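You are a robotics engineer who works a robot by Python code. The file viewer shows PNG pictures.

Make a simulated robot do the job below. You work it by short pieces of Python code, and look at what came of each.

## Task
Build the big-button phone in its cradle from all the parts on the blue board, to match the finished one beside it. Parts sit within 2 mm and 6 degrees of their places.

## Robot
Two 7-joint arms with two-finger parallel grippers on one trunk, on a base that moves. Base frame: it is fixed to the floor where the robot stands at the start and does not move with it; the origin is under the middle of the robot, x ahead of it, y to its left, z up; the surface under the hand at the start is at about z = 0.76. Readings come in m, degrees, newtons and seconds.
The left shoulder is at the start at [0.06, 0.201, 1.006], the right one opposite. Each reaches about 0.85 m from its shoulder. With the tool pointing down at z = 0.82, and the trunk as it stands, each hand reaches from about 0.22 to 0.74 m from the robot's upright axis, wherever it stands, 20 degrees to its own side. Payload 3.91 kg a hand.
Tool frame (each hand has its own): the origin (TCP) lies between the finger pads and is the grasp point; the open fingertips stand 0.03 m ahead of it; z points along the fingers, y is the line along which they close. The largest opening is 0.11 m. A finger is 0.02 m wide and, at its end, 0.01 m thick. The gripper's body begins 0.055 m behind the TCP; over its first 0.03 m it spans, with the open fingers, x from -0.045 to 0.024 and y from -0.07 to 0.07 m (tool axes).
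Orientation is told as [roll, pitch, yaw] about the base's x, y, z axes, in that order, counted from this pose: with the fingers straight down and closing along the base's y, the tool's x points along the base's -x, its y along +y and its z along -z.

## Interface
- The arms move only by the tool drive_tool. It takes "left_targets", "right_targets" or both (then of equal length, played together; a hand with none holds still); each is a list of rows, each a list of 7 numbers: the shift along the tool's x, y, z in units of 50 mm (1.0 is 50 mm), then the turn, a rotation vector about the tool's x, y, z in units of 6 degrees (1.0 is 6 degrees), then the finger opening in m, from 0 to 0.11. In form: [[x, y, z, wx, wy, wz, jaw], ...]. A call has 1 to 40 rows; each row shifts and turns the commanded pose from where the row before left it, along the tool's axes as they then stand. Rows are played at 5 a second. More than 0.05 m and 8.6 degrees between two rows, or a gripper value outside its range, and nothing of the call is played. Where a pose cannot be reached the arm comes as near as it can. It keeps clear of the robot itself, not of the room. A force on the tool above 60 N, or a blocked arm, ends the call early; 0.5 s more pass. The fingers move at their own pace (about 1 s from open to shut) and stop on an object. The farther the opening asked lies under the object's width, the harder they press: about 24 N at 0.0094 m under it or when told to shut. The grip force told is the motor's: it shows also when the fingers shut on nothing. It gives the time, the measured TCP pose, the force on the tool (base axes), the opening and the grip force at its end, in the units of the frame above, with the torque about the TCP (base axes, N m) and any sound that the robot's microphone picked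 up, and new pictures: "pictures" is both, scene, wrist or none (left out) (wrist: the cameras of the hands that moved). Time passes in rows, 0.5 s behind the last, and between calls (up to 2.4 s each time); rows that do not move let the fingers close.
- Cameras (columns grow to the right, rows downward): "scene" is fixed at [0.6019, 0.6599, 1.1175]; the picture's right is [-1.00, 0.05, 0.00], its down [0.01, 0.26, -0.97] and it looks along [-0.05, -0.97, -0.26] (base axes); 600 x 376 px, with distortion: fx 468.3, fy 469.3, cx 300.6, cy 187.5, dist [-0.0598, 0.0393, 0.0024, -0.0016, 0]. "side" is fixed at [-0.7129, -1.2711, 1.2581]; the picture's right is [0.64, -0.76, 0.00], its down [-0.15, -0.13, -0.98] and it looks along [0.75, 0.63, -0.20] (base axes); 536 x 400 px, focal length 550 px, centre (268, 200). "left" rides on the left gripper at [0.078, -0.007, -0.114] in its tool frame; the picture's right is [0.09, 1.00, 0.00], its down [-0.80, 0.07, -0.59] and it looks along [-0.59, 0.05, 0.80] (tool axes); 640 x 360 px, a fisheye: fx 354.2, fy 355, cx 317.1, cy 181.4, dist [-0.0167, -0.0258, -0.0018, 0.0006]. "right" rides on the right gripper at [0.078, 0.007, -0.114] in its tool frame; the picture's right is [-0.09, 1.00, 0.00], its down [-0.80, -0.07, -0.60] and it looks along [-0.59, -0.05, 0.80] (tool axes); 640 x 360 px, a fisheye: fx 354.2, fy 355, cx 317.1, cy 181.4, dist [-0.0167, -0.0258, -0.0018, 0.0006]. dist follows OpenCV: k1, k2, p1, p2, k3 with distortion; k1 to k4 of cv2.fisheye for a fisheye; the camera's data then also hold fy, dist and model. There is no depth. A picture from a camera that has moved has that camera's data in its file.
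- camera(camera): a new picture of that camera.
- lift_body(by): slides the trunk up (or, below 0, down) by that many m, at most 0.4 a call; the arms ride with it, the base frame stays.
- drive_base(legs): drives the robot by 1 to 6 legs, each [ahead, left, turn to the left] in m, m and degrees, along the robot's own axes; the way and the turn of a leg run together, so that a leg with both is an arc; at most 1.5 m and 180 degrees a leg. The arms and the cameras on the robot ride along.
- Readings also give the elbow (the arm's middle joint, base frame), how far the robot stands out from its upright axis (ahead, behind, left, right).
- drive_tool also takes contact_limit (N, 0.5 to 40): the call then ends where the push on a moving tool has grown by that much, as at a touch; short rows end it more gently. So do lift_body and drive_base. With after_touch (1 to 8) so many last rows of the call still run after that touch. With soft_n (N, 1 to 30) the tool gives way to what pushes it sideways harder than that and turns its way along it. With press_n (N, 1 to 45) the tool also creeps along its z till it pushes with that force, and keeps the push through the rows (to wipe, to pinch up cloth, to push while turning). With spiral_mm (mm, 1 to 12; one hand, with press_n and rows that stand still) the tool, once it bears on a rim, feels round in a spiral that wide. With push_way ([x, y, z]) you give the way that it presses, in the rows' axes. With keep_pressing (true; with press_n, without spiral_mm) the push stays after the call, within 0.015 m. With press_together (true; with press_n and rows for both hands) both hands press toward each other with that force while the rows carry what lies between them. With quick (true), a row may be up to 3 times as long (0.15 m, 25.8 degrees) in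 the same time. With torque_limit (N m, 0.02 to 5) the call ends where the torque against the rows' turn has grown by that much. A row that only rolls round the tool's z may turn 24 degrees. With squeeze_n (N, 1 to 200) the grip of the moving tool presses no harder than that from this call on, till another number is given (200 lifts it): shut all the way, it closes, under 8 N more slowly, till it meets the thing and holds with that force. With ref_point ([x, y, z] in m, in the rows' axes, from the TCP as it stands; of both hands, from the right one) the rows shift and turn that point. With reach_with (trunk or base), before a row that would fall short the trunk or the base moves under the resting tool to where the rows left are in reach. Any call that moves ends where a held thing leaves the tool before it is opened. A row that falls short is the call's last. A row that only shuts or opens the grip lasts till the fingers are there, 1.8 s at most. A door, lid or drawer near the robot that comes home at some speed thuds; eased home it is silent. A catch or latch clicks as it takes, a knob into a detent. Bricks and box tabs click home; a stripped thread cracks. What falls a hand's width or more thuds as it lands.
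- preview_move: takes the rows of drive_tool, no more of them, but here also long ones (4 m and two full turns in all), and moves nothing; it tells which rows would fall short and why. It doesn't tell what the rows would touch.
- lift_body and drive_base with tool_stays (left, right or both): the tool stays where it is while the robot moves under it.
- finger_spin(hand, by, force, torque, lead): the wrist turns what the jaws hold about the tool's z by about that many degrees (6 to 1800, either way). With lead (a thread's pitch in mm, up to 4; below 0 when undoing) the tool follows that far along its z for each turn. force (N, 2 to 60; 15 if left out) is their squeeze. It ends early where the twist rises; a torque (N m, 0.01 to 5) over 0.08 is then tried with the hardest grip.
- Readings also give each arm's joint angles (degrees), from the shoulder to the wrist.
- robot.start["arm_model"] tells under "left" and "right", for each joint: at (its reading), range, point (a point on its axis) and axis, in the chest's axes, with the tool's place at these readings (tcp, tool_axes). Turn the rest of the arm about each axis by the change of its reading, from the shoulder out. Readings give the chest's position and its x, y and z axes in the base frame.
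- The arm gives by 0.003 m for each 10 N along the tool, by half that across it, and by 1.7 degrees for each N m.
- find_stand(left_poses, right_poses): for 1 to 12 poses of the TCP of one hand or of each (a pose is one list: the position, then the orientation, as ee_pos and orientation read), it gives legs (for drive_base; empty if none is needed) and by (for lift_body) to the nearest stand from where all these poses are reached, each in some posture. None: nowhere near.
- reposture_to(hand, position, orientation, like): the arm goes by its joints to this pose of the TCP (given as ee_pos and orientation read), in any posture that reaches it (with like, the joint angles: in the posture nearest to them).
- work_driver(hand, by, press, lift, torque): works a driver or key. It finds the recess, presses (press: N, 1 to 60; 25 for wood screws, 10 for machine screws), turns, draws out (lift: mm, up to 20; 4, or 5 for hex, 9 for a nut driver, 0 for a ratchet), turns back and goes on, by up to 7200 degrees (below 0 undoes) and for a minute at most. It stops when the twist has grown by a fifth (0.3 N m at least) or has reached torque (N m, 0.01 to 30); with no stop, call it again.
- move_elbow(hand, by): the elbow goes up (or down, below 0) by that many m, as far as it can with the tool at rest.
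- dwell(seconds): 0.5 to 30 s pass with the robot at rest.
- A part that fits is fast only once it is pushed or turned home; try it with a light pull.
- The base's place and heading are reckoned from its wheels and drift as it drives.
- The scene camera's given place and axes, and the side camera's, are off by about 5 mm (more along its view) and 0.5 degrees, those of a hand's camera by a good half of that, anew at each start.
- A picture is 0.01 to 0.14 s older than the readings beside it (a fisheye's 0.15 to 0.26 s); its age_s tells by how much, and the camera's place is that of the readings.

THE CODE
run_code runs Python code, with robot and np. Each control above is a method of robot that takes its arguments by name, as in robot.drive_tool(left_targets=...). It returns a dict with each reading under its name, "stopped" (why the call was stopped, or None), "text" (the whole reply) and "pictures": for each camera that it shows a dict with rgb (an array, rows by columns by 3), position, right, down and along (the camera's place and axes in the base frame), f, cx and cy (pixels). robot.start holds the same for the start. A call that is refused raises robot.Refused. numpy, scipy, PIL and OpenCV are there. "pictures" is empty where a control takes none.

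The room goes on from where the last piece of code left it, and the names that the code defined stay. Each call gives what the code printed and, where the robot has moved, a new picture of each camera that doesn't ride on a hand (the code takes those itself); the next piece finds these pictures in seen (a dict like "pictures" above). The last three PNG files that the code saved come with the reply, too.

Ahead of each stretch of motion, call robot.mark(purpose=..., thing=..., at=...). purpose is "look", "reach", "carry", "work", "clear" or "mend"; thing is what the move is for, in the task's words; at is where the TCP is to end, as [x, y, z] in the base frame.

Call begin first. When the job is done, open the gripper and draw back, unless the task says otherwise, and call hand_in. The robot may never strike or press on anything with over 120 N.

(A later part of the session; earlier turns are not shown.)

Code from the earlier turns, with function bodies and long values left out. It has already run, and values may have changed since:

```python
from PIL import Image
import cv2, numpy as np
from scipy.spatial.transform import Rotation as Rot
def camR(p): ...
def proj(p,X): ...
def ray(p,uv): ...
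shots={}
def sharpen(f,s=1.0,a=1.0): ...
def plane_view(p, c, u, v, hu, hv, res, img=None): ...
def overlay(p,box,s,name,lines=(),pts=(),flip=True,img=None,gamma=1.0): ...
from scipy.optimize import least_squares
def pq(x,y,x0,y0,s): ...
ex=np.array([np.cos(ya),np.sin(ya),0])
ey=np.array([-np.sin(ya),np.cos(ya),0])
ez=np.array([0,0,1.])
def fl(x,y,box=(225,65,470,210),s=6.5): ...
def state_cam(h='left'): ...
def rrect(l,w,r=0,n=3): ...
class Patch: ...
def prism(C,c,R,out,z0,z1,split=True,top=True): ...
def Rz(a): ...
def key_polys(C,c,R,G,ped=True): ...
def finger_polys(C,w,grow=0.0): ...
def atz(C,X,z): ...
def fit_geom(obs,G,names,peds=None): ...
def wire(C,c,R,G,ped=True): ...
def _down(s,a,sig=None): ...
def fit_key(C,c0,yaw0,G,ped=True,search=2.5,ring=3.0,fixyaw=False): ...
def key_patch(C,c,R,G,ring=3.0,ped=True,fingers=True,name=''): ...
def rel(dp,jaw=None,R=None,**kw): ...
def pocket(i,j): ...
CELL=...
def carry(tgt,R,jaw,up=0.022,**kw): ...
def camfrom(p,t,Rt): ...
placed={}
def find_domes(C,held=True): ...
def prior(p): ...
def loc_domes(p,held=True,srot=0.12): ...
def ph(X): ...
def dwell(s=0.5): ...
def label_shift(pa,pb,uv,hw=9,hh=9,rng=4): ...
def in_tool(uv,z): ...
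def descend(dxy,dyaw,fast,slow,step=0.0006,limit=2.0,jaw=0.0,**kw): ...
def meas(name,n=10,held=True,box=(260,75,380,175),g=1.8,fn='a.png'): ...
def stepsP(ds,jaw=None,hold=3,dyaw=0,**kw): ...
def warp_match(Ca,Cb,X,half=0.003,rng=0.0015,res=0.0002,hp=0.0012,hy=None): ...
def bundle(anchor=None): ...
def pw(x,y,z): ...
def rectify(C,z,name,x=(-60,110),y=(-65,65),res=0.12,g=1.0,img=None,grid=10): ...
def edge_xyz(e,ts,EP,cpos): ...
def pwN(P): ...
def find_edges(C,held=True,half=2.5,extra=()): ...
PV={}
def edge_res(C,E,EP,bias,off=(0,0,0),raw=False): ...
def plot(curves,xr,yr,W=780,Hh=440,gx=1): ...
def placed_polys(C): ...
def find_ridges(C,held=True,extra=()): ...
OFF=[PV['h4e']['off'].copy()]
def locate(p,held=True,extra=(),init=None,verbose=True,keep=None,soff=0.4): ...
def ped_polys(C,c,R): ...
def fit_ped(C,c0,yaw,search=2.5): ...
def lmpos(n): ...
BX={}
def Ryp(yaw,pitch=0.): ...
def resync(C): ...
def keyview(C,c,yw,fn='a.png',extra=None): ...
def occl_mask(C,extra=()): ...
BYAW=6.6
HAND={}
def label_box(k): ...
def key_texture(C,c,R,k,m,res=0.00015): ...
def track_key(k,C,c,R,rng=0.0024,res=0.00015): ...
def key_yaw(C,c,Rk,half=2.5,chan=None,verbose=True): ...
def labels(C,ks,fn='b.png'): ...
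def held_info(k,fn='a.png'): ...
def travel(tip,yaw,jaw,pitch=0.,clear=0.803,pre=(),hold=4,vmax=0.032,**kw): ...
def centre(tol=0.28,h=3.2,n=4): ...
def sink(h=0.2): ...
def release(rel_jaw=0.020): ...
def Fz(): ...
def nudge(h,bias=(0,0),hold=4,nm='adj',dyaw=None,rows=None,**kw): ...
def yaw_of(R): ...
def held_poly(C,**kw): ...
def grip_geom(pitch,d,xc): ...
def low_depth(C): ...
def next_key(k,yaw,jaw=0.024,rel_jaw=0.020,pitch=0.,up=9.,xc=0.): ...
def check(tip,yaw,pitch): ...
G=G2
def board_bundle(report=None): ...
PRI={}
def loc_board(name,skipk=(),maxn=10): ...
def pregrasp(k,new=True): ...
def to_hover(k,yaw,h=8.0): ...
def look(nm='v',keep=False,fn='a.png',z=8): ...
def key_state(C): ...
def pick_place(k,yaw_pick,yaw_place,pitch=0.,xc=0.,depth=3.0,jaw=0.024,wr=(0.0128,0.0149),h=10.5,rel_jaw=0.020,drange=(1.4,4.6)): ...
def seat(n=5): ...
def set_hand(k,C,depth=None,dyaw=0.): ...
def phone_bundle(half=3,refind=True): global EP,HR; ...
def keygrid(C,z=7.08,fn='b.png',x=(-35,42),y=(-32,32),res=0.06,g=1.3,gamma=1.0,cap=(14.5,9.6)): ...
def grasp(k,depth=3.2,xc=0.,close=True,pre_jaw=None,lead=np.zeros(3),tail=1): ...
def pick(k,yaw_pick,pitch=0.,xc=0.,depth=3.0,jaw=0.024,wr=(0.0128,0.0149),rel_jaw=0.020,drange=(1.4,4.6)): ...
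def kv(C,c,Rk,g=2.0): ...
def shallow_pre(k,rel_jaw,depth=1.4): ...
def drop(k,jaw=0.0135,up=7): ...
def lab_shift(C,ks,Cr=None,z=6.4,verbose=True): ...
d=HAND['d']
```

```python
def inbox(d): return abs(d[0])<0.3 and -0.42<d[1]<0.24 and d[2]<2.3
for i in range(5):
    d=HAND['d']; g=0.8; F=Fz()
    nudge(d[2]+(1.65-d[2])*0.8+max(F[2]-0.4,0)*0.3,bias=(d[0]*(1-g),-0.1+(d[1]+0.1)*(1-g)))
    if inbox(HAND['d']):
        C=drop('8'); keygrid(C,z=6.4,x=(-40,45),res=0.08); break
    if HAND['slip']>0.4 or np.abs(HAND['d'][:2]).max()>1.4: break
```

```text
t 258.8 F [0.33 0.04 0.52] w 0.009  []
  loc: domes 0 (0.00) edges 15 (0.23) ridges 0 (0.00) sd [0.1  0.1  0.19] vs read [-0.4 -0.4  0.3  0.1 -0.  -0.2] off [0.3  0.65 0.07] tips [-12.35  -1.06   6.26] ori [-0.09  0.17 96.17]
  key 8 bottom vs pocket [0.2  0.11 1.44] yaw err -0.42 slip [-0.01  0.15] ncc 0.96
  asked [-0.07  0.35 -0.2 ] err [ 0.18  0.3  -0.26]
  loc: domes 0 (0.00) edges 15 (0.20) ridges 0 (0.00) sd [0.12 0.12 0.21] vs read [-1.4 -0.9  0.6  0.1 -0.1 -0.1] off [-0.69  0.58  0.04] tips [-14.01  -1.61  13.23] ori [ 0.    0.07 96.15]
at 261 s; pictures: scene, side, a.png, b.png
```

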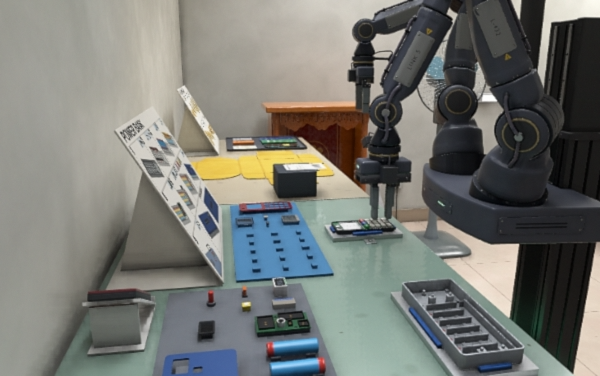

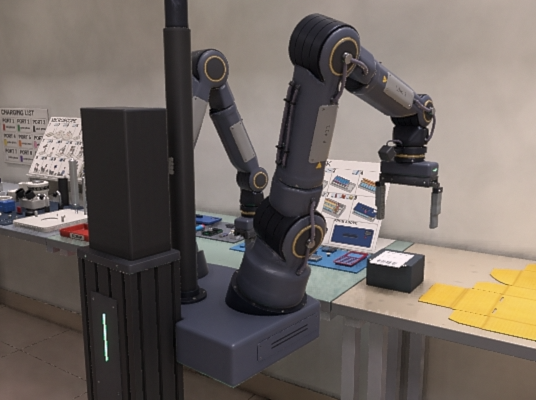

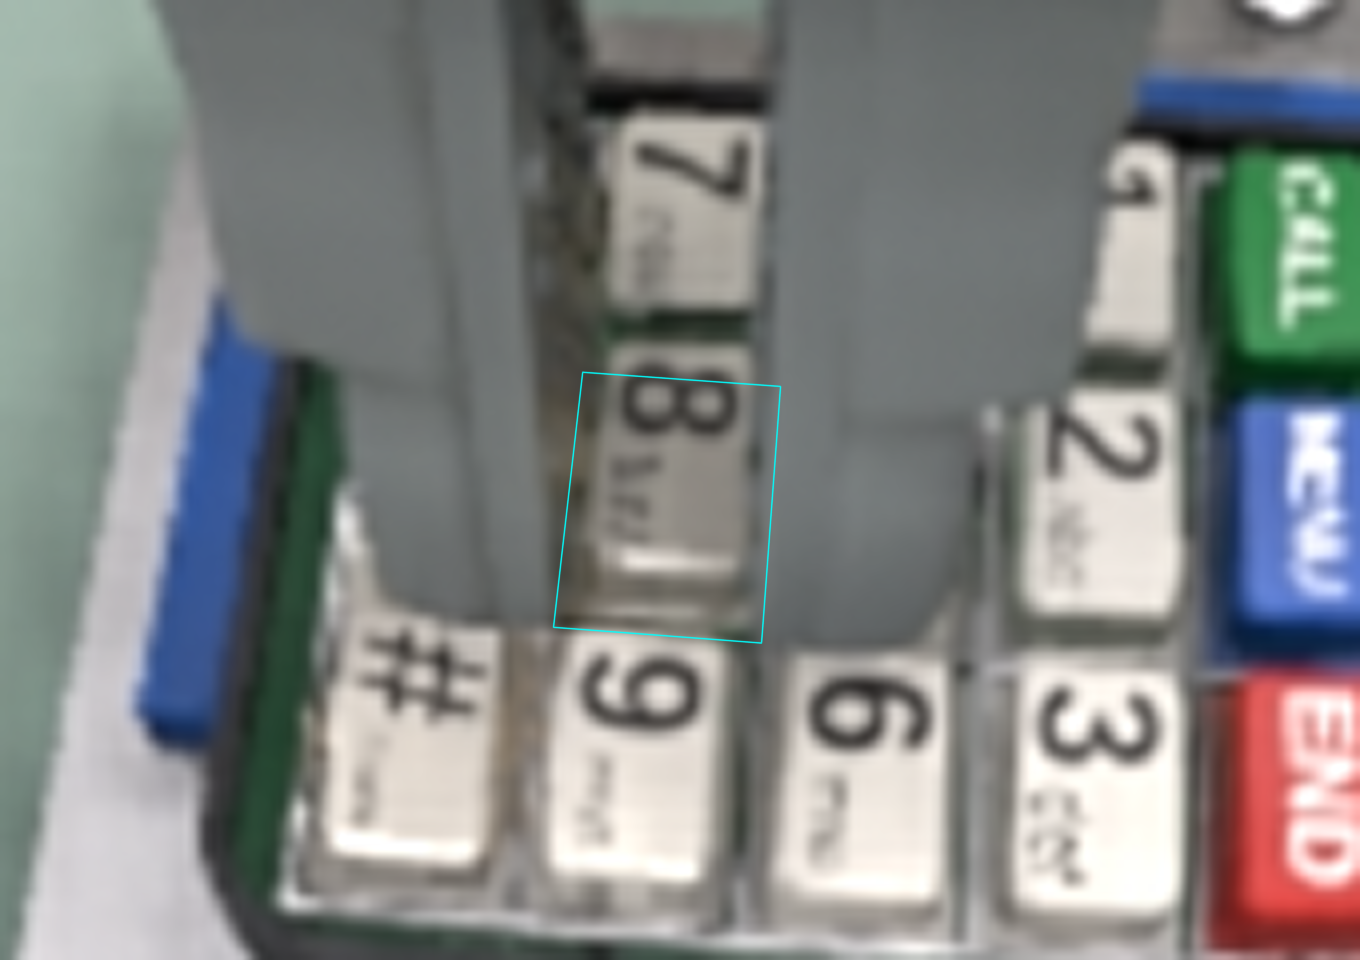

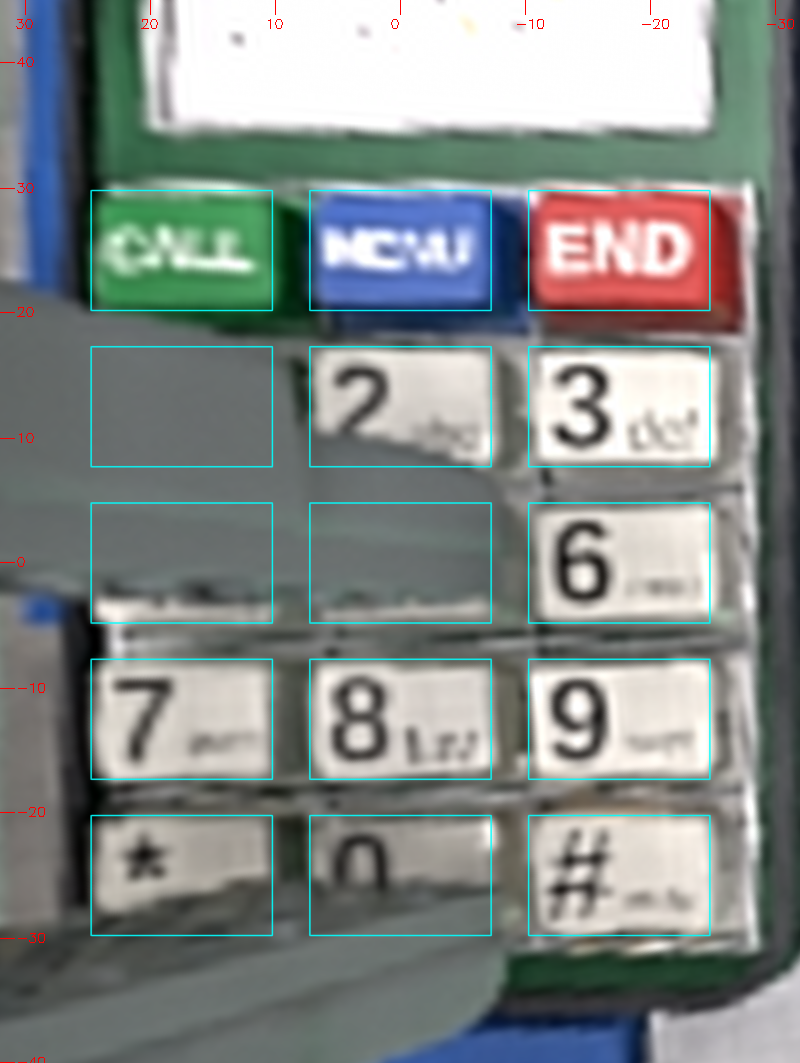

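```python
print([a for a in dir(Patch) if a[0]!='_'],G)
def bcam(v):
    d=BX[v]; return camfrom(shots[v],PRI[v][0]+d[:3]*1e-3,Rot.from_rotvec(d[3:],degrees=True).as_matrix()@PRI[v][1])
bx=Rz(BYAW)@np.array([1.,0,0]); by=Rz(BYAW)@np.array([0,1.,0])
ims=[]
for v in ['board1','pre0','preCALL','pre7','pre9','preEND']:
    C=bcam(v); im=plane_view(C,np.array([0.62,-0.42,0.775]),-by,bx,0.1,0.095,0.00038,C['f32']*1.2)[:500,:526].copy(); cv2.putText(im,v,(5,20),0,0.7,(255,255,0),2); ims.append(im)
Image.fromarray(np.vstack([np.hstack(ims[:3]),np.hstack(ims[3:])])).save('a.png')
```

```text
['cov', 'down', 'layers', 'resid'] {'cw': np.float64(9.617738130215736), 'cl': np.float64(14.483120904387912), 'ch': np.float64(5.4451035006619275), 'fw': np.float64(11.210997206974294), 'fl': np.float64(16.25044401577096), 'fh': 0.8, 'pw': 9.45, 'pl': 13.7, 'ph': 6.1, 'r': np.float64(1.4004238407862792)}
at 261 s; pictures: a.png
```

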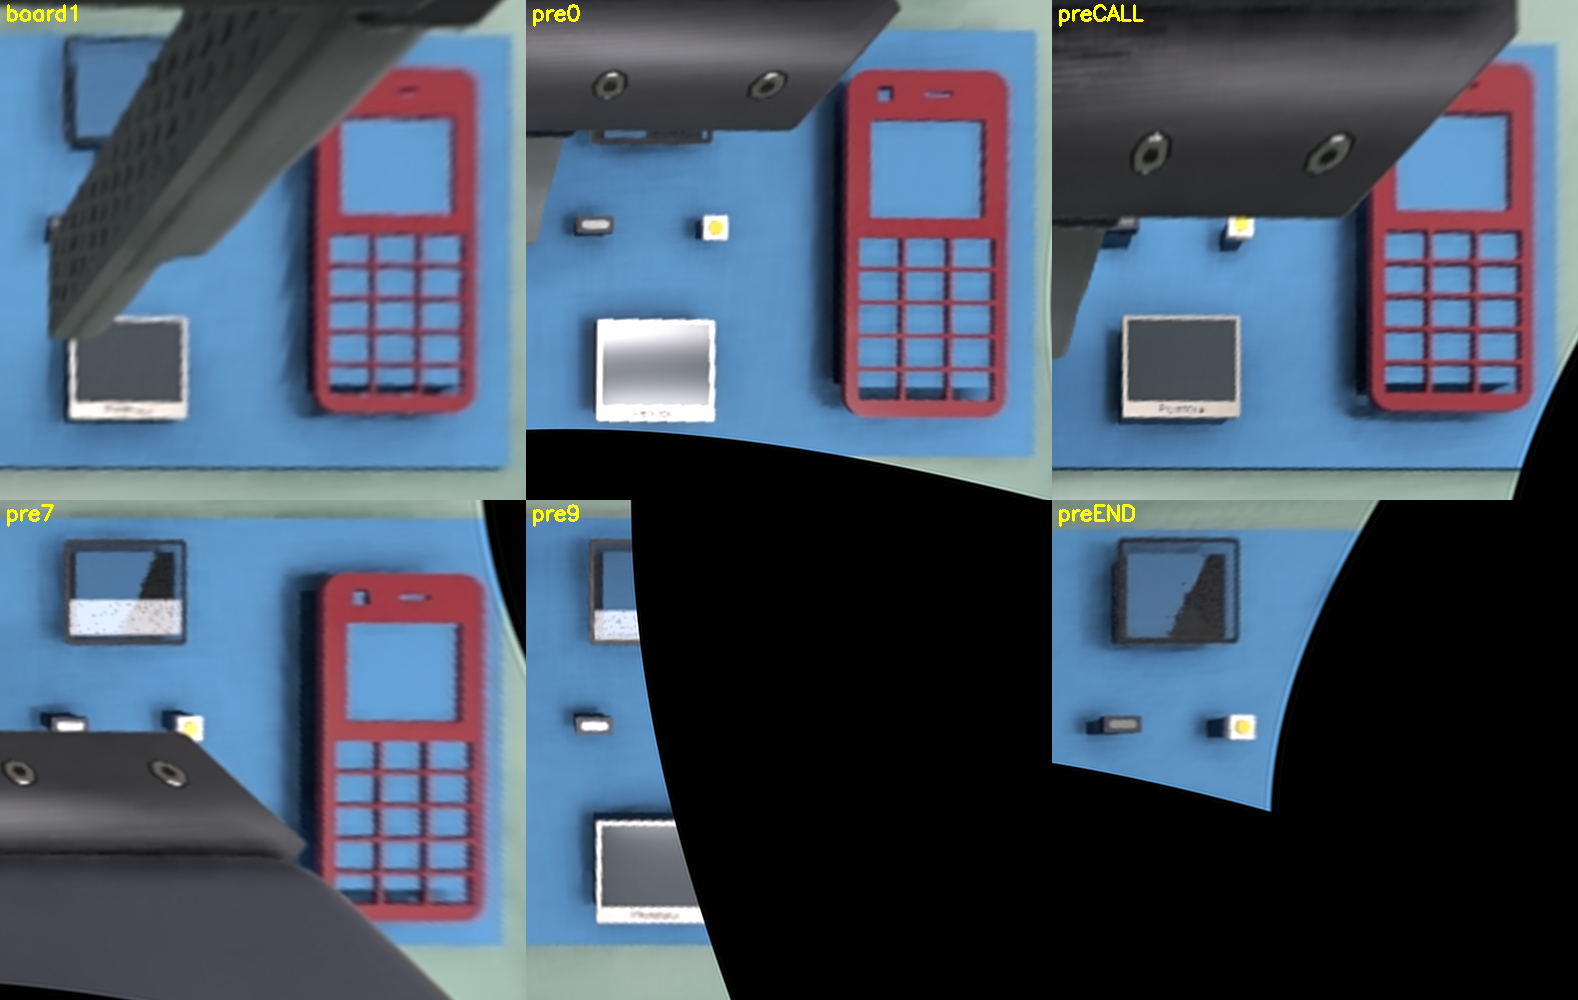

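```python
def bw(x,y,z): return np.array([0.62,-0.42,0.])+bx*x/1e3+by*y/1e3+ez*z
def bco(X): X=np.array(X)-[0.62,-0.42,0]; return np.array([X@bx,X@by,X[2]])*1e3
ims=[]
vs=['pre0','cl0','preEND','pre5','pre7','pre9','cl9','clEND','preCALL','pre#']
for v in vs:
    C=bcam(v); im=plane_view(C,bw(9,51,0.7755),-by,bx,0.04,0.014,0.0001,sharpen(C['f32'],1,.6)*1.15)[:280,:800].copy(); cv2.putText(im,v+str(bco(C['position']).round(0)),(5,20),0,0.6,(255,255,0),1); ims.append(im)
Image.fromarray(np.vstack([np.hstack(ims[i:i+2]) for i in range(0,10,2)])).save('a.png')
m=shots['model']; Image.fromarray(np.uint8(np.clip(cv2.resize(m['f32'],None,fx=2.5,fy=2.5,interpolation=cv2.INTER_CUBIC),0,255))).save('b.png')
```

```text
at 261 s; pictures: a.png, b.png
```

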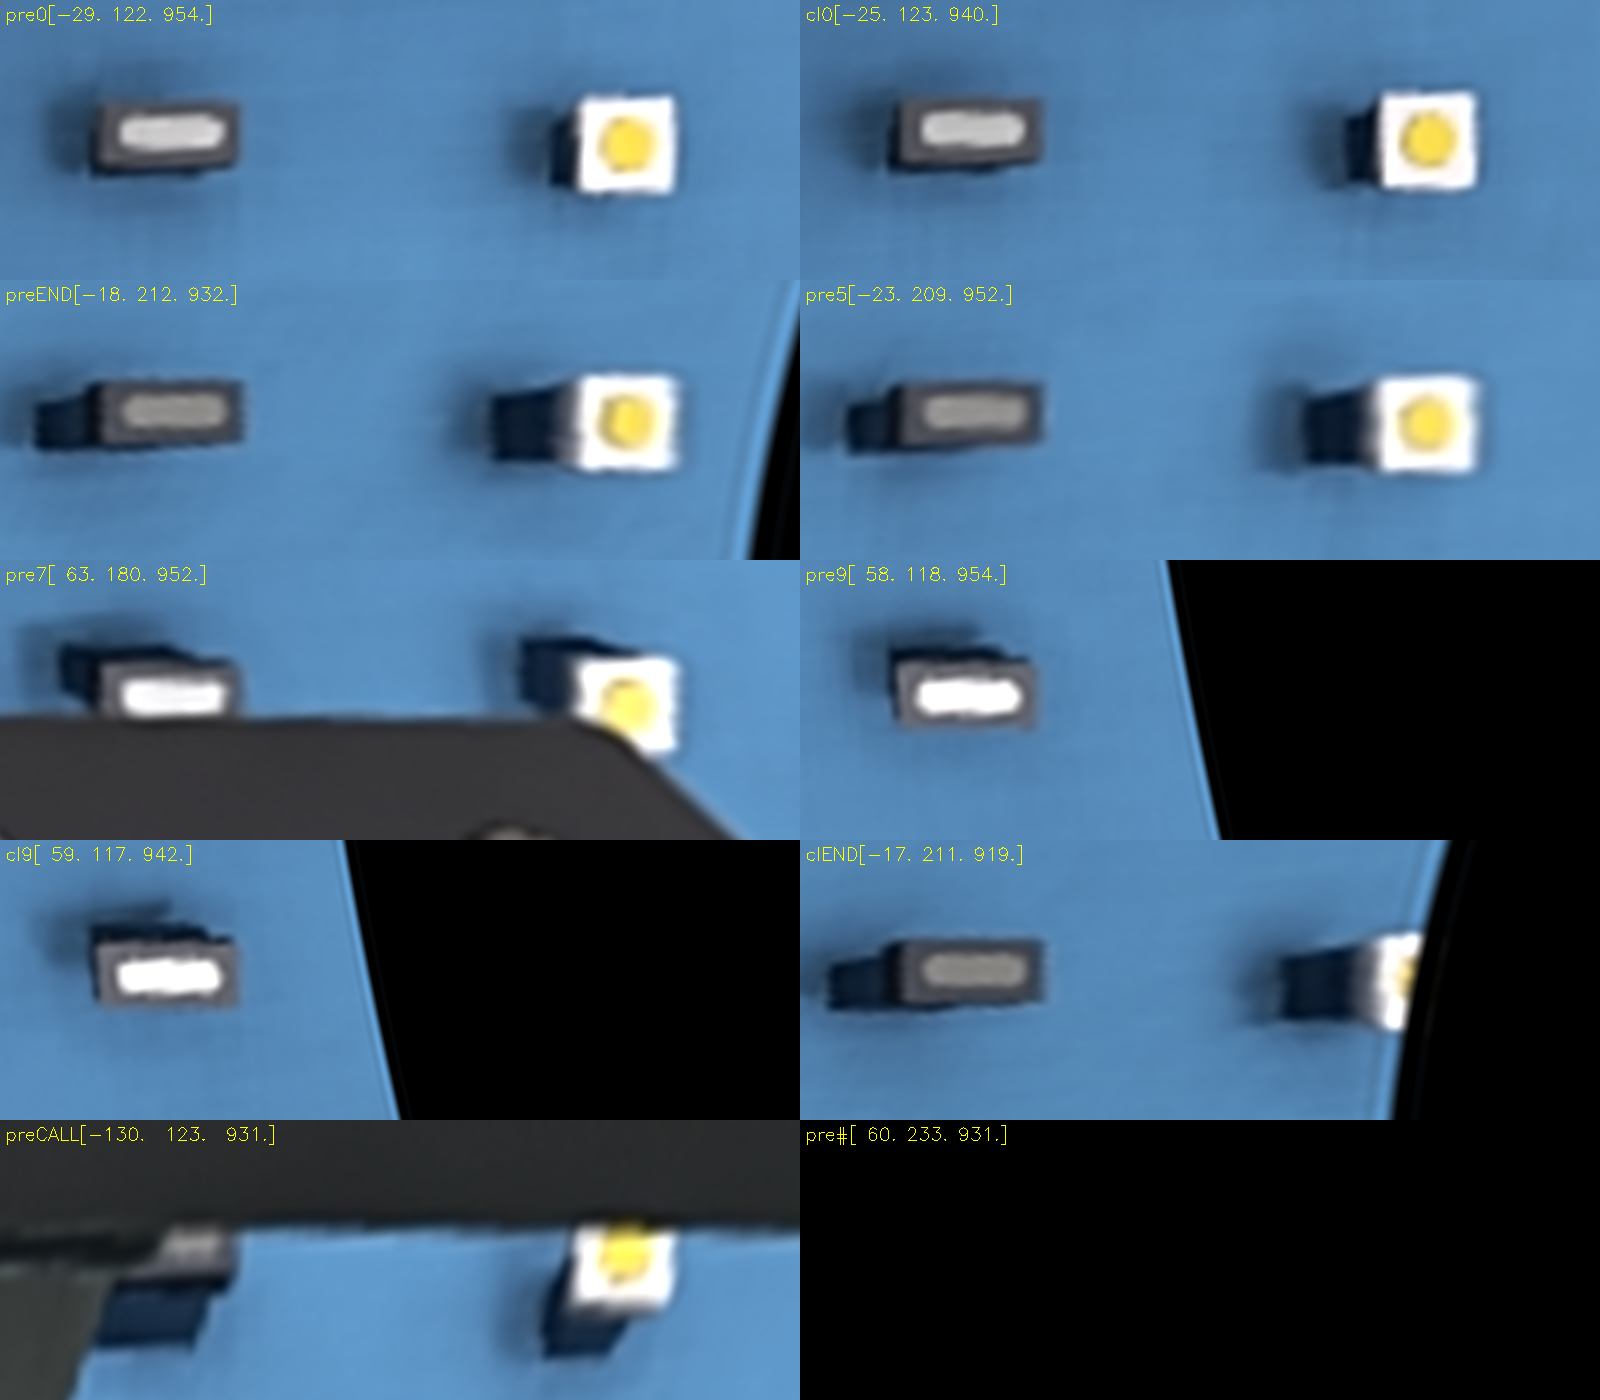

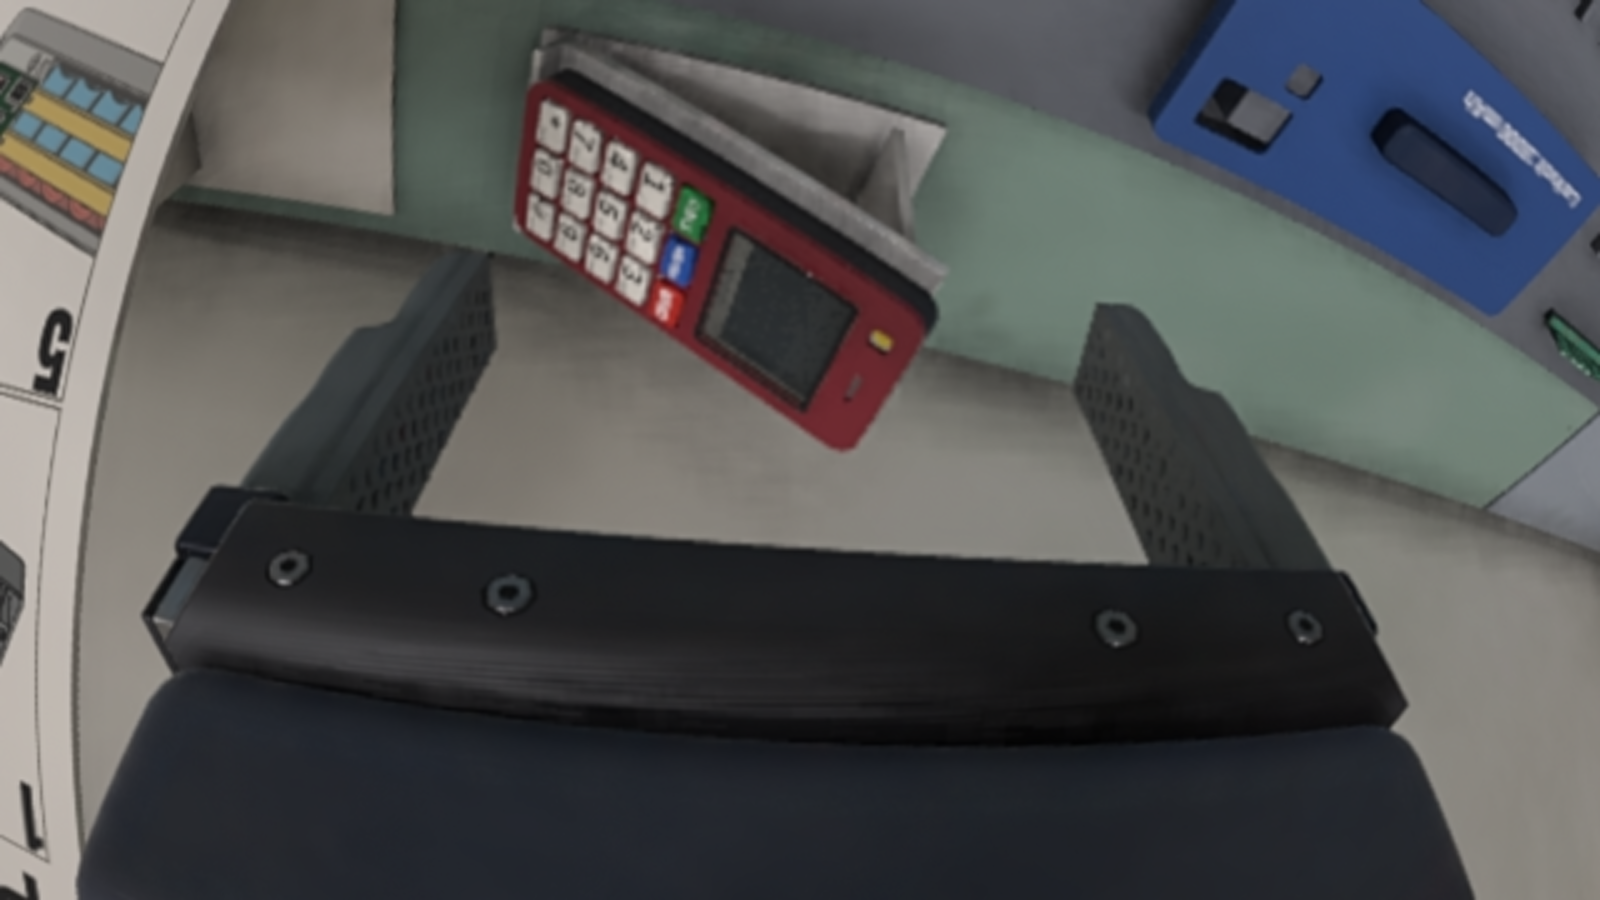

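```python
m=dict(shots['model'])
pts={'*':(553,122),'7':(586,146),'4':(620,167),'1':(654,190),'CALL':(693,213),'0':(545,173),'8':(577,192),'5':(610,214),'2':(644,237),'MENU':(679,261),'#':(539,214),'9':(570,236),'6':(601,257),'3':(633,280),'END':(668,304)}
UV=(np.array(list(pts.values()))+.5)/2.5-.5; XY=np.array([[12.5*(2-CELL[k][0]),17.5*(1-CELL[k][1]),6.4] for k in pts])
UV=np.vstack([UV,(np.array([[880,341],[853,386]])+.5)/2.5-.5]); XY=np.vstack([XY,[[84.3,16,3.5],[84.3,-4,4.5]]])
d=ray(m,UV)@camR(m); nrm=(d[:,:2]/d[:,2:]).astype(np.float64)
ok,rv,tv=cv2.solvePnP(XY/1e3,nrm,np.eye(3),None,flags=cv2.SOLVEPNP_SQPNP)
Rm=camR(m)@cv2.Rodrigues(rv)[0]; tm=m['position']+camR(m)@tv.ravel()
print(tm,Rm.round(2),(proj(m,tm+XY/1e3@Rm.T)-UV).round(1).tolist(), Rm.T@(m['position']-tm))
img=255*(np.clip(sharpen(m['f32'],1,.6)*1.3,0,255)/255)**0.7
def gridim(C,o,u,v,x,y,res,img):
    im=plane_view(C,o+u*(x[0]+x[1])/2e3+v*(y[0]+y[1])/2e3,-v,u,(y[1]-y[0])/2e3,(x[1]-x[0])/2e3,res/1e3,img.astype(np.float32))[:int((x[1]-x[0])/res),:int((y[1]-y[0])/res)].copy()
    for a in range(int(np.ceil(x[0]/10))*10,int(x[1])+1,10):
        r=int(round((x[1]-a)/res)); cv2.line(im,(0,r),(14,r),(255,255,0),1); cv2.putText(im,str(a),(16,r+4),0,0.45,(255,255,0),1)
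    for b in range(int(np.ceil(y[0]/10))*10,int(y[1])+1,10):
        c=int(round((y[1]-b)/res)); cv2.line(im,(c,0),(c,14),(255,255,0),1); cv2.putText(im,str(b),(c-10,28),0,0.45,(255,255,0),1)
    return im
i1=gridim(m,tm+Rm[:,2]*0.005,Rm[:,0],Rm[:,1],(-42,100),(-36,36),0.14,img)
C=bcam('pre0'); i2=gridim(C,bw(-19.5,-52,0.776),bx,by,(-42,100),(-36,36),0.14,sharpen(C['f32'],1,.6)*1.2)
C=locate(shots['cradle1'],held=False) if False else PV['cradle1']['C'] if 'cradle1' in PV else None
print(list(PV.keys()))
i3=gridim(C,pw(0,0,1.5),ex,ey,(-42,100),(-36,36),0.14,sharpen(C['f32'],1,.6))
Image.fromarray(np.hstack([i1,i2,i3])).save('a.png')
```

```text
[0.8131 0.036  0.7939] [[-0.1  -0.99  0.06]
 [ 0.86 -0.11 -0.5 ]
 [ 0.5   0.    0.86]] [[0.1, 1.2], [-0.1, -0.2], [-0.1, 0.1], [0.5, 0.0], [-0.4, 0.5], [0.4, -0.5], [0.1, 0.1], [-0.2, -0.0], [-0.3, -0.2], [-0.4, -0.3], [0.4, 0.4], [-0.1, -0.2], [-0.1, -0.1], [-0.1, -0.4], [-0.9, -0.7], [1.2, -0.5], [0.2, 0.9]] [0.1011 0.1698 0.1662]
['cradle1', 'h4a', 'h4a3', 'h4b', 'h4c', 'h4d', 'h4e', 'adj_4', 'hov6_1', 'adj_8', 'hovCALL_40']
at 261 s; pictures: a.png
```

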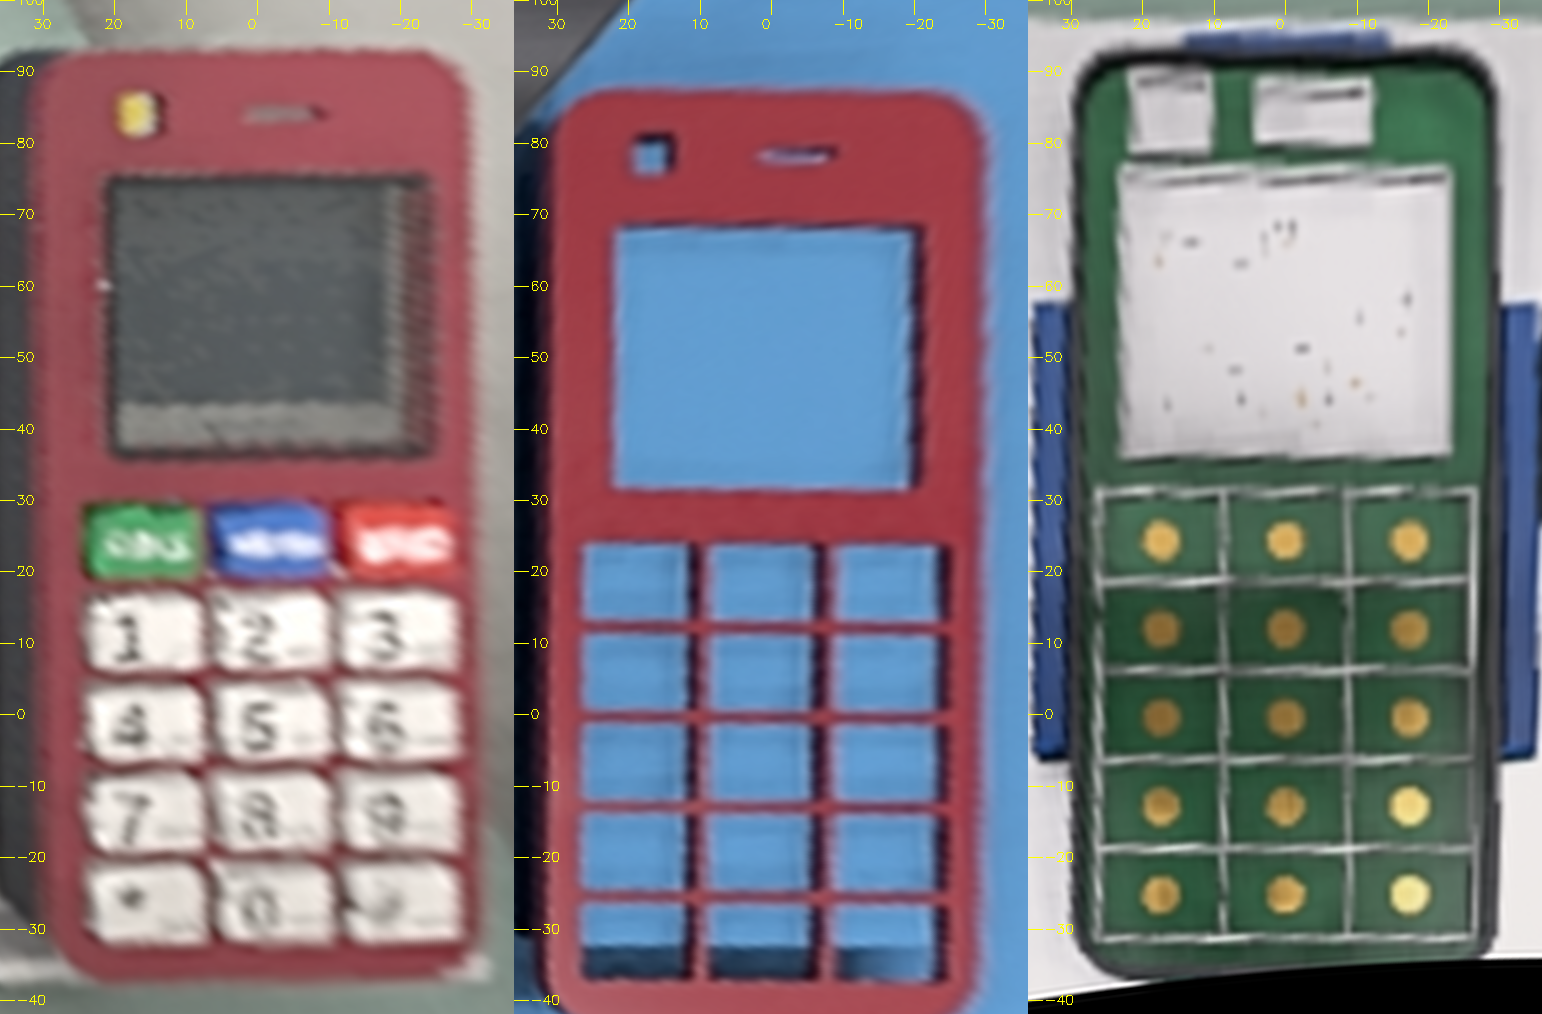

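```python
img=255*(np.clip(sharpen(m['f32'],1,.6)*1.3,0,255)/255)**0.75
a=overlay(m,(268,80,380,185),8,None,img=img.astype(np.float32),flip=False)
C=bcam('cl0'); i2=gridim(C,bw(-19.5+6,-52+1,0.776),bx,by,(26,98),(-34,34),0.09,sharpen(C['f32'],1,.6)*1.3)
a=a[:800]; Image.fromarray(np.hstack([a,i2[:800]])).save('a.png')
ims=[]
for v in ['pre0','pre7','board1','preCALL']:
    C=bcam(v); ims.append(gridim(C,bw(-19.5+6,-52+1,0.776),bx,by,(26,98),(-36,36),0.11,sharpen(C['f32'],1,.6)*1.3)); print(v,bco(C['position']).round(0))
Image.fromarray(np.vstack([np.hstack(ims[:2]),np.hstack(ims[2:])])).save('b.png')
```

```text
pre0 [-29. 122. 954.]
pre7 [ 63. 180. 952.]
board1 [-156.  180. 1056.]
preCALL [-130.  123.  931.]
at 261 s; pictures: a.png, b.png
```

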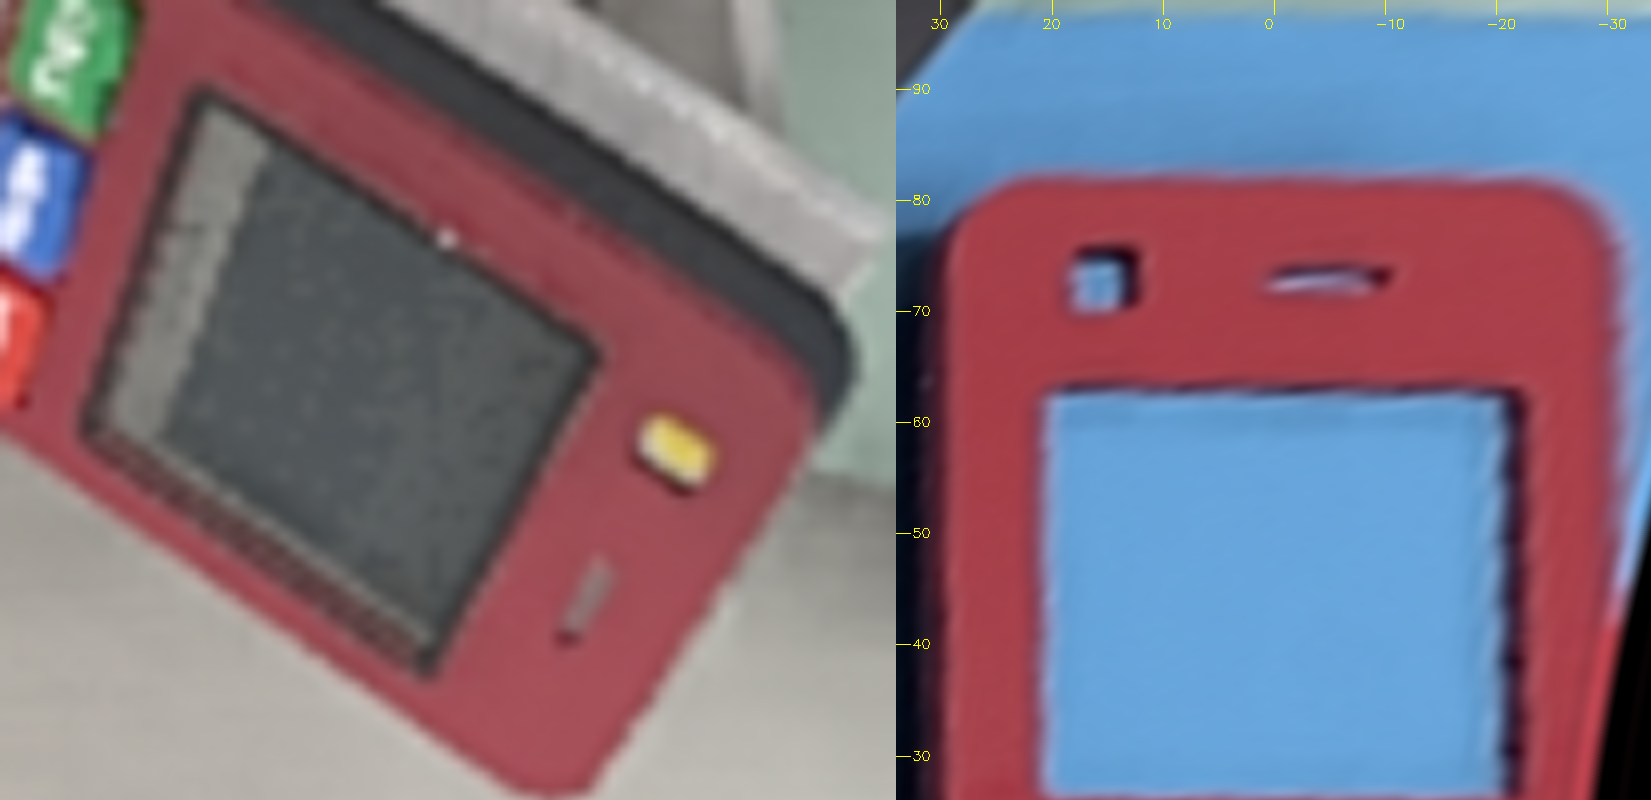

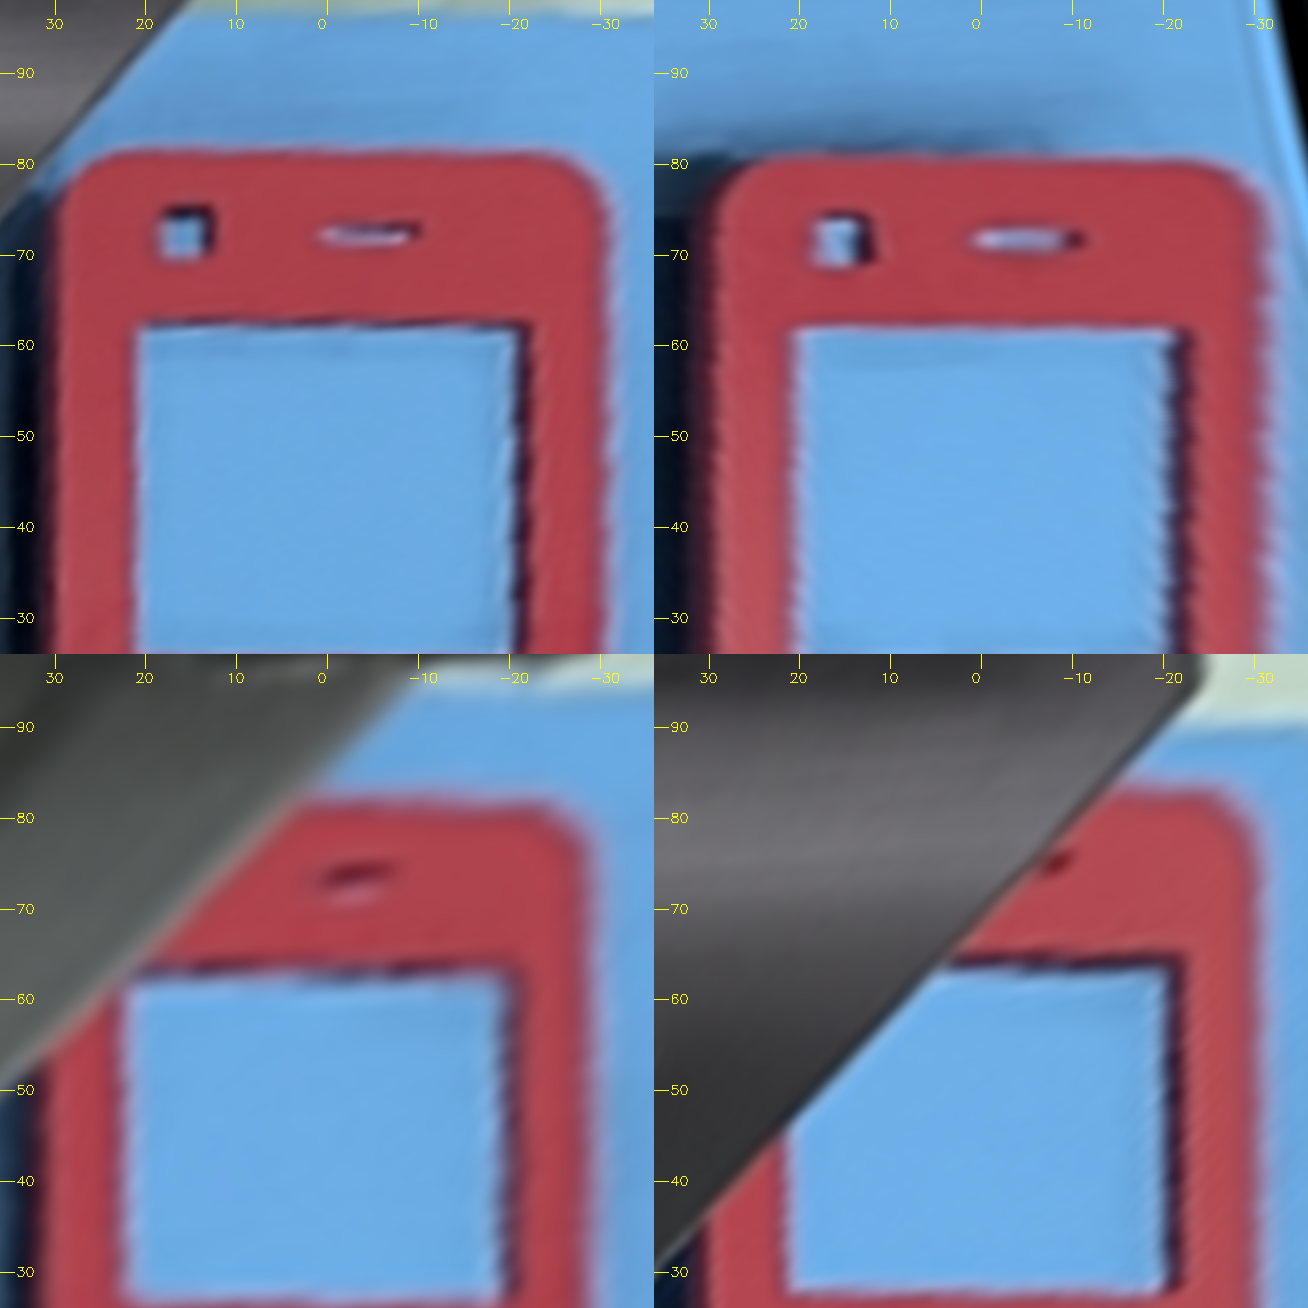

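```python
SP={'LED':dict(l=9.5,w=9.5,t=2.5,pl=7.5,pw=7.5,il=5.6,iw=5.6,ih=0.05),'ear':dict(l=6.7,w=14.2,t=2.5,pl=5.0,pw=12.0,il=3.4,iw=10.5,ih=0.05)}
SC={'LED':bw(8.7,28.3,0.7755),'ear':bw(9.8,73.7,0.7755)}; SY={'LED':BYAW,'ear':BYAW}
BZ=[0.7671]
def small_polys(C,c,R,g,ped=True,cp=None):
    g={k:v*1e-3 for k,v in g.items()}; P=[]
    if ped:
        q=c if cp is None else cp
        P+=prism(C,q,R,rrect(g['pl'],g['pw']),BZ[0]-q[2],-g['t'],split=False,top=False)
    P+=prism(C,c,R,rrect(g['l'],g['w']),-g['t'],0,split=False)
    P+=[proj(C,c+np.c_[rrect(g['il'],g['iw'],min(g['il'],g['iw'])/2-1e-5,5),np.full(20,g['ih'])]@R.T)]
    return P
def mkpatch(C,P,ring=3.,extra=()):
    allp=np.vstack(P); pt=Patch(C,(allp.min(0)+allp.max(0))/2,*(((allp.max(0)-allp.min(0))/2+ring+3).astype(int))); m=pt.down(pt.cov(allp,ring),0.1)>0.5
    om=cv2.dilate(occl_mask(C,extra),np.ones((5,5),np.uint8)); m&=om[pt.y0:pt.y1,pt.x0:pt.x1]==0; pt.mask=m*1.; return pt
def show_fit(pts,polys,s=10):
    ims=[]
    for pt,P in zip(pts,polys):
        a=np.vstack([pt.img,pt.resid(P,ret=True)*(0.5+0.5*pt.mask[...,None])]); a=cv2.resize(a.astype(np.float32),None,fx=s,fy=s,interpolation=cv2.INTER_CUBIC); ims.append(np.uint8(np.clip(a*1.2,0,255)))
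    h=max(i.shape[0] for i in ims); return np.hstack([np.pad(i,((0,h-i.shape[0]),(0,4),(0,0))) for i in ims])
outs=[]
for k,vs in [('LED',['pre0','cl0','preEND','pre5','cl5','preCALL']),('ear',['pre0','cl0','preEND','pre5','pre9','cl9'])]:
    Cs=[bcam(v) for v in vs]; g=SP[k]; keys=['l','w','t','pl','pw','il','iw']
    def un(x): return SC[k]+x[:3]*1e-3,Rz(SY[k]+x[3]),dict(g,**{n:g[n]+x[4+i] for i,n in enumerate(keys)}),x[11:].reshape(-1,3)
    x=np.zeros(11+3*len(vs))
    for it in range(2):
        c,R,gg,d=un(x); pts=[mkpatch(C,small_polys(C,c+dd*1e-3,R,gg)) for C,dd in zip(Cs,d)]
        def f(x):
            c,R,gg,d=un(x); return np.concatenate([pt.resid(small_polys(C,c+dd*[1e-3,1e-3,0],R,gg))/10/2 for C,pt,dd in zip(Cs,pts,d)]+[d.ravel()/0.2])
        s=least_squares(lambda y:f(y-10),x+10,diff_step=.006,loss='soft_l1',max_nfev=12); x=s.x-10
    c,R,gg,d=un(x); print(k,bco(c).round(2),SY[k]+x[3],{n:round(float(v),2) for n,v in gg.items()},d[:,:2].round(2).tolist(),np.sqrt(np.diag(np.linalg.pinv(s.jac.T@s.jac)))[:11].round(2))
    outs.append(show_fit(pts,[small_polys(C,c+dd*[1e-3,1e-3,0],R,gg) for C,dd in zip(Cs,d)],7)); SC[k]=c; SY[k]+=x[3]; SP[k]=gg
w=max(o.shape[1] for o in outs); Image.fromarray(np.vstack([np.pad(o,((0,4),(0,w-o.shape[1]),(0,0))) for o in outs])[:,:1650]).save('a.png')
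```

```text
LED [  8.83  28.5  775.64] 5.598311301109485 {'l': 9.37, 'w': 9.34, 't': 1.41, 'pl': 6.27, 'pw': 8.8, 'il': 6.0, 'iw': 5.78, 'ih': 0.05} [[-0.28, -0.14], [0.12, -0.15], [0.01, 0.16], [-0.13, 0.08], [-0.06, -0.14], [0.6, 0.23]] [0.11 0.12 0.06 0.19 0.03 0.04 0.09 0.09 0.11 0.06 0.09]
ear [  9.64  74.67 777.36] 6.431024660547168 {'l': 6.13, 'w': 13.69, 't': 2.36, 'pl': 4.61, 'pw': 11.71, 'il': 3.11, 'iw': 10.22, 'ih': 0.05} [[-0.26, -0.3], [0.08, -0.3], [-0.14, 0.67], [-0.18, 0.43], [0.27, 0.05], [0.35, -0.01]] [0.13 0.13 0.08 0.13 0.05 0.05 0.17 0.06 0.08 0.02 0.04]
at 261 s; pictures: a.png
```

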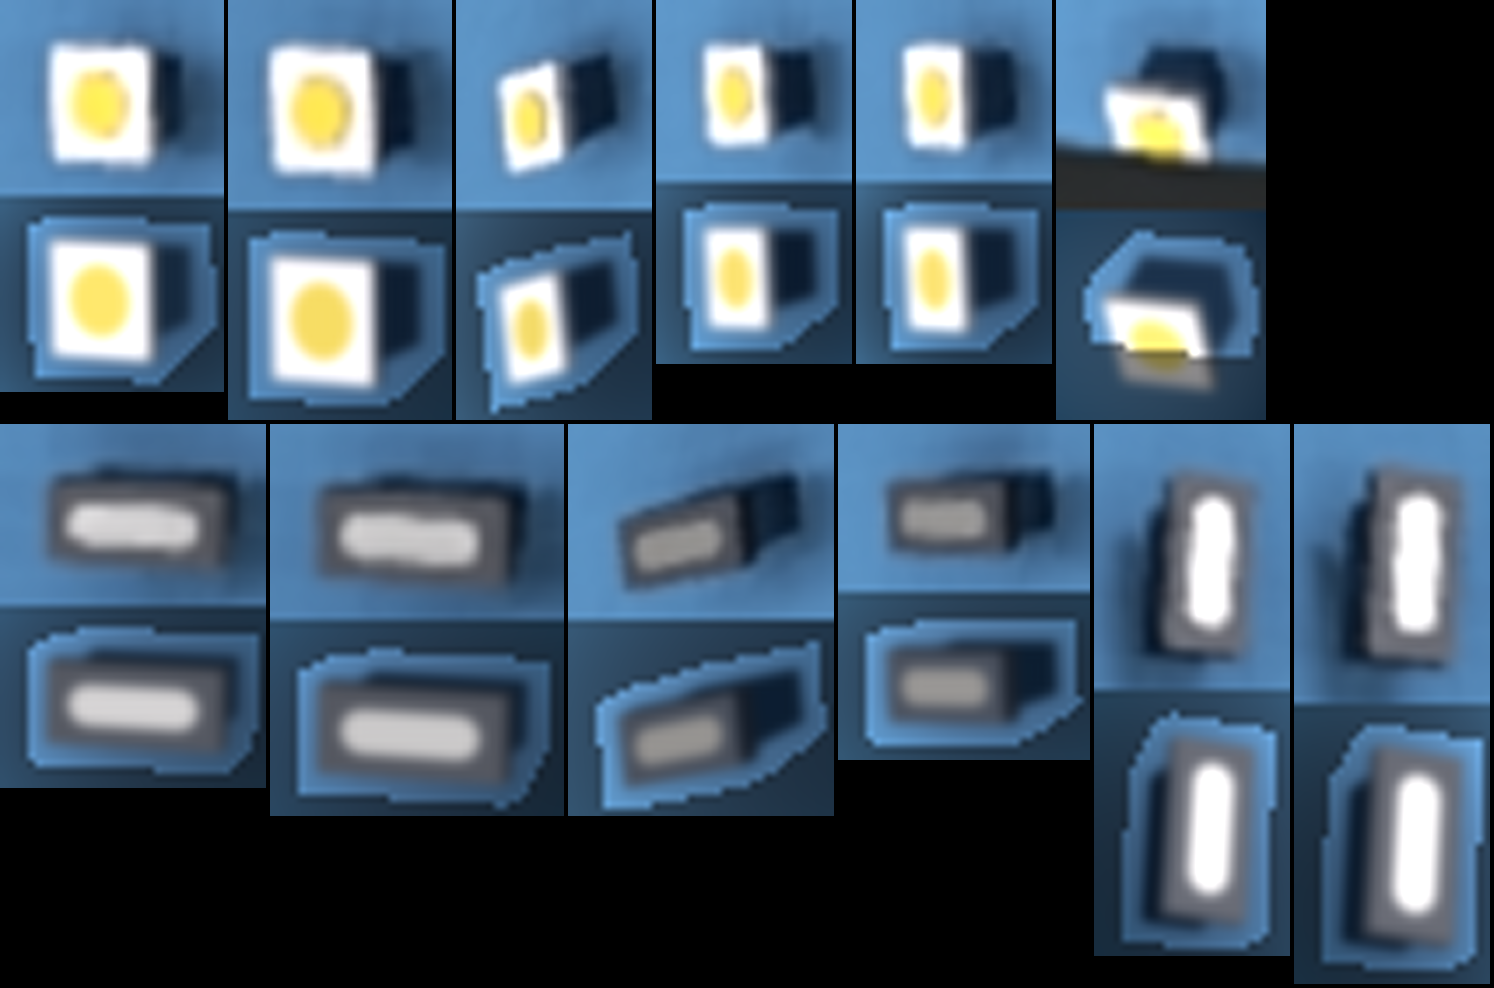

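```python
sv=OFF[0].copy(); pl=dict(placed); hk=dict(HAND)
order=['4','6','*','#','9','3','END','1','CALL','7','5','0','MENU','2','8']
def reloc(nm,k):
    placed.clear(); placed.update({q:1 for q in order[:order.index(k)]}); HAND['k']=None; OFF[0]=np.array([-0.3,0.5,0.1])
    C=locate(shots[nm],held=True,verbose=False); placed.update(pl); OFF[0]=sv.copy(); return C
PVW={'cradle1':PV['cradle1']['C']}
for nm,k in [('hovEND_32','END'),('adj_36','END'),('hovCALL_40','CALL'),('callchk_52','CALL'),('adj_65','MENU'),('hov2_66','2'),('adj_68','2'),('hov1_37','1'),('hov3_28','3'),('hov6_1','6')]:
    PVW[nm]=reloc(nm,k)
HAND.update(hk)
ims=[]
for v,C in PVW.items():
    im=gridim(C,pw(0,0,2.2),ex,ey,(72,96),(-17,27),0.082,sharpen(C['f32'],1,.6)*0.95); cv2.putText(im,v+str(ph(C['position']).round(0)),(60,285),0,0.6,(255,0,0),2); ims.append(im)
ims.append(ims[0]*0)
Image.fromarray(np.vstack([np.hstack(ims[i:i+3]) for i in range(0,12,3)])).save('a.png')
```

```text
at 261 s; pictures: a.png
```

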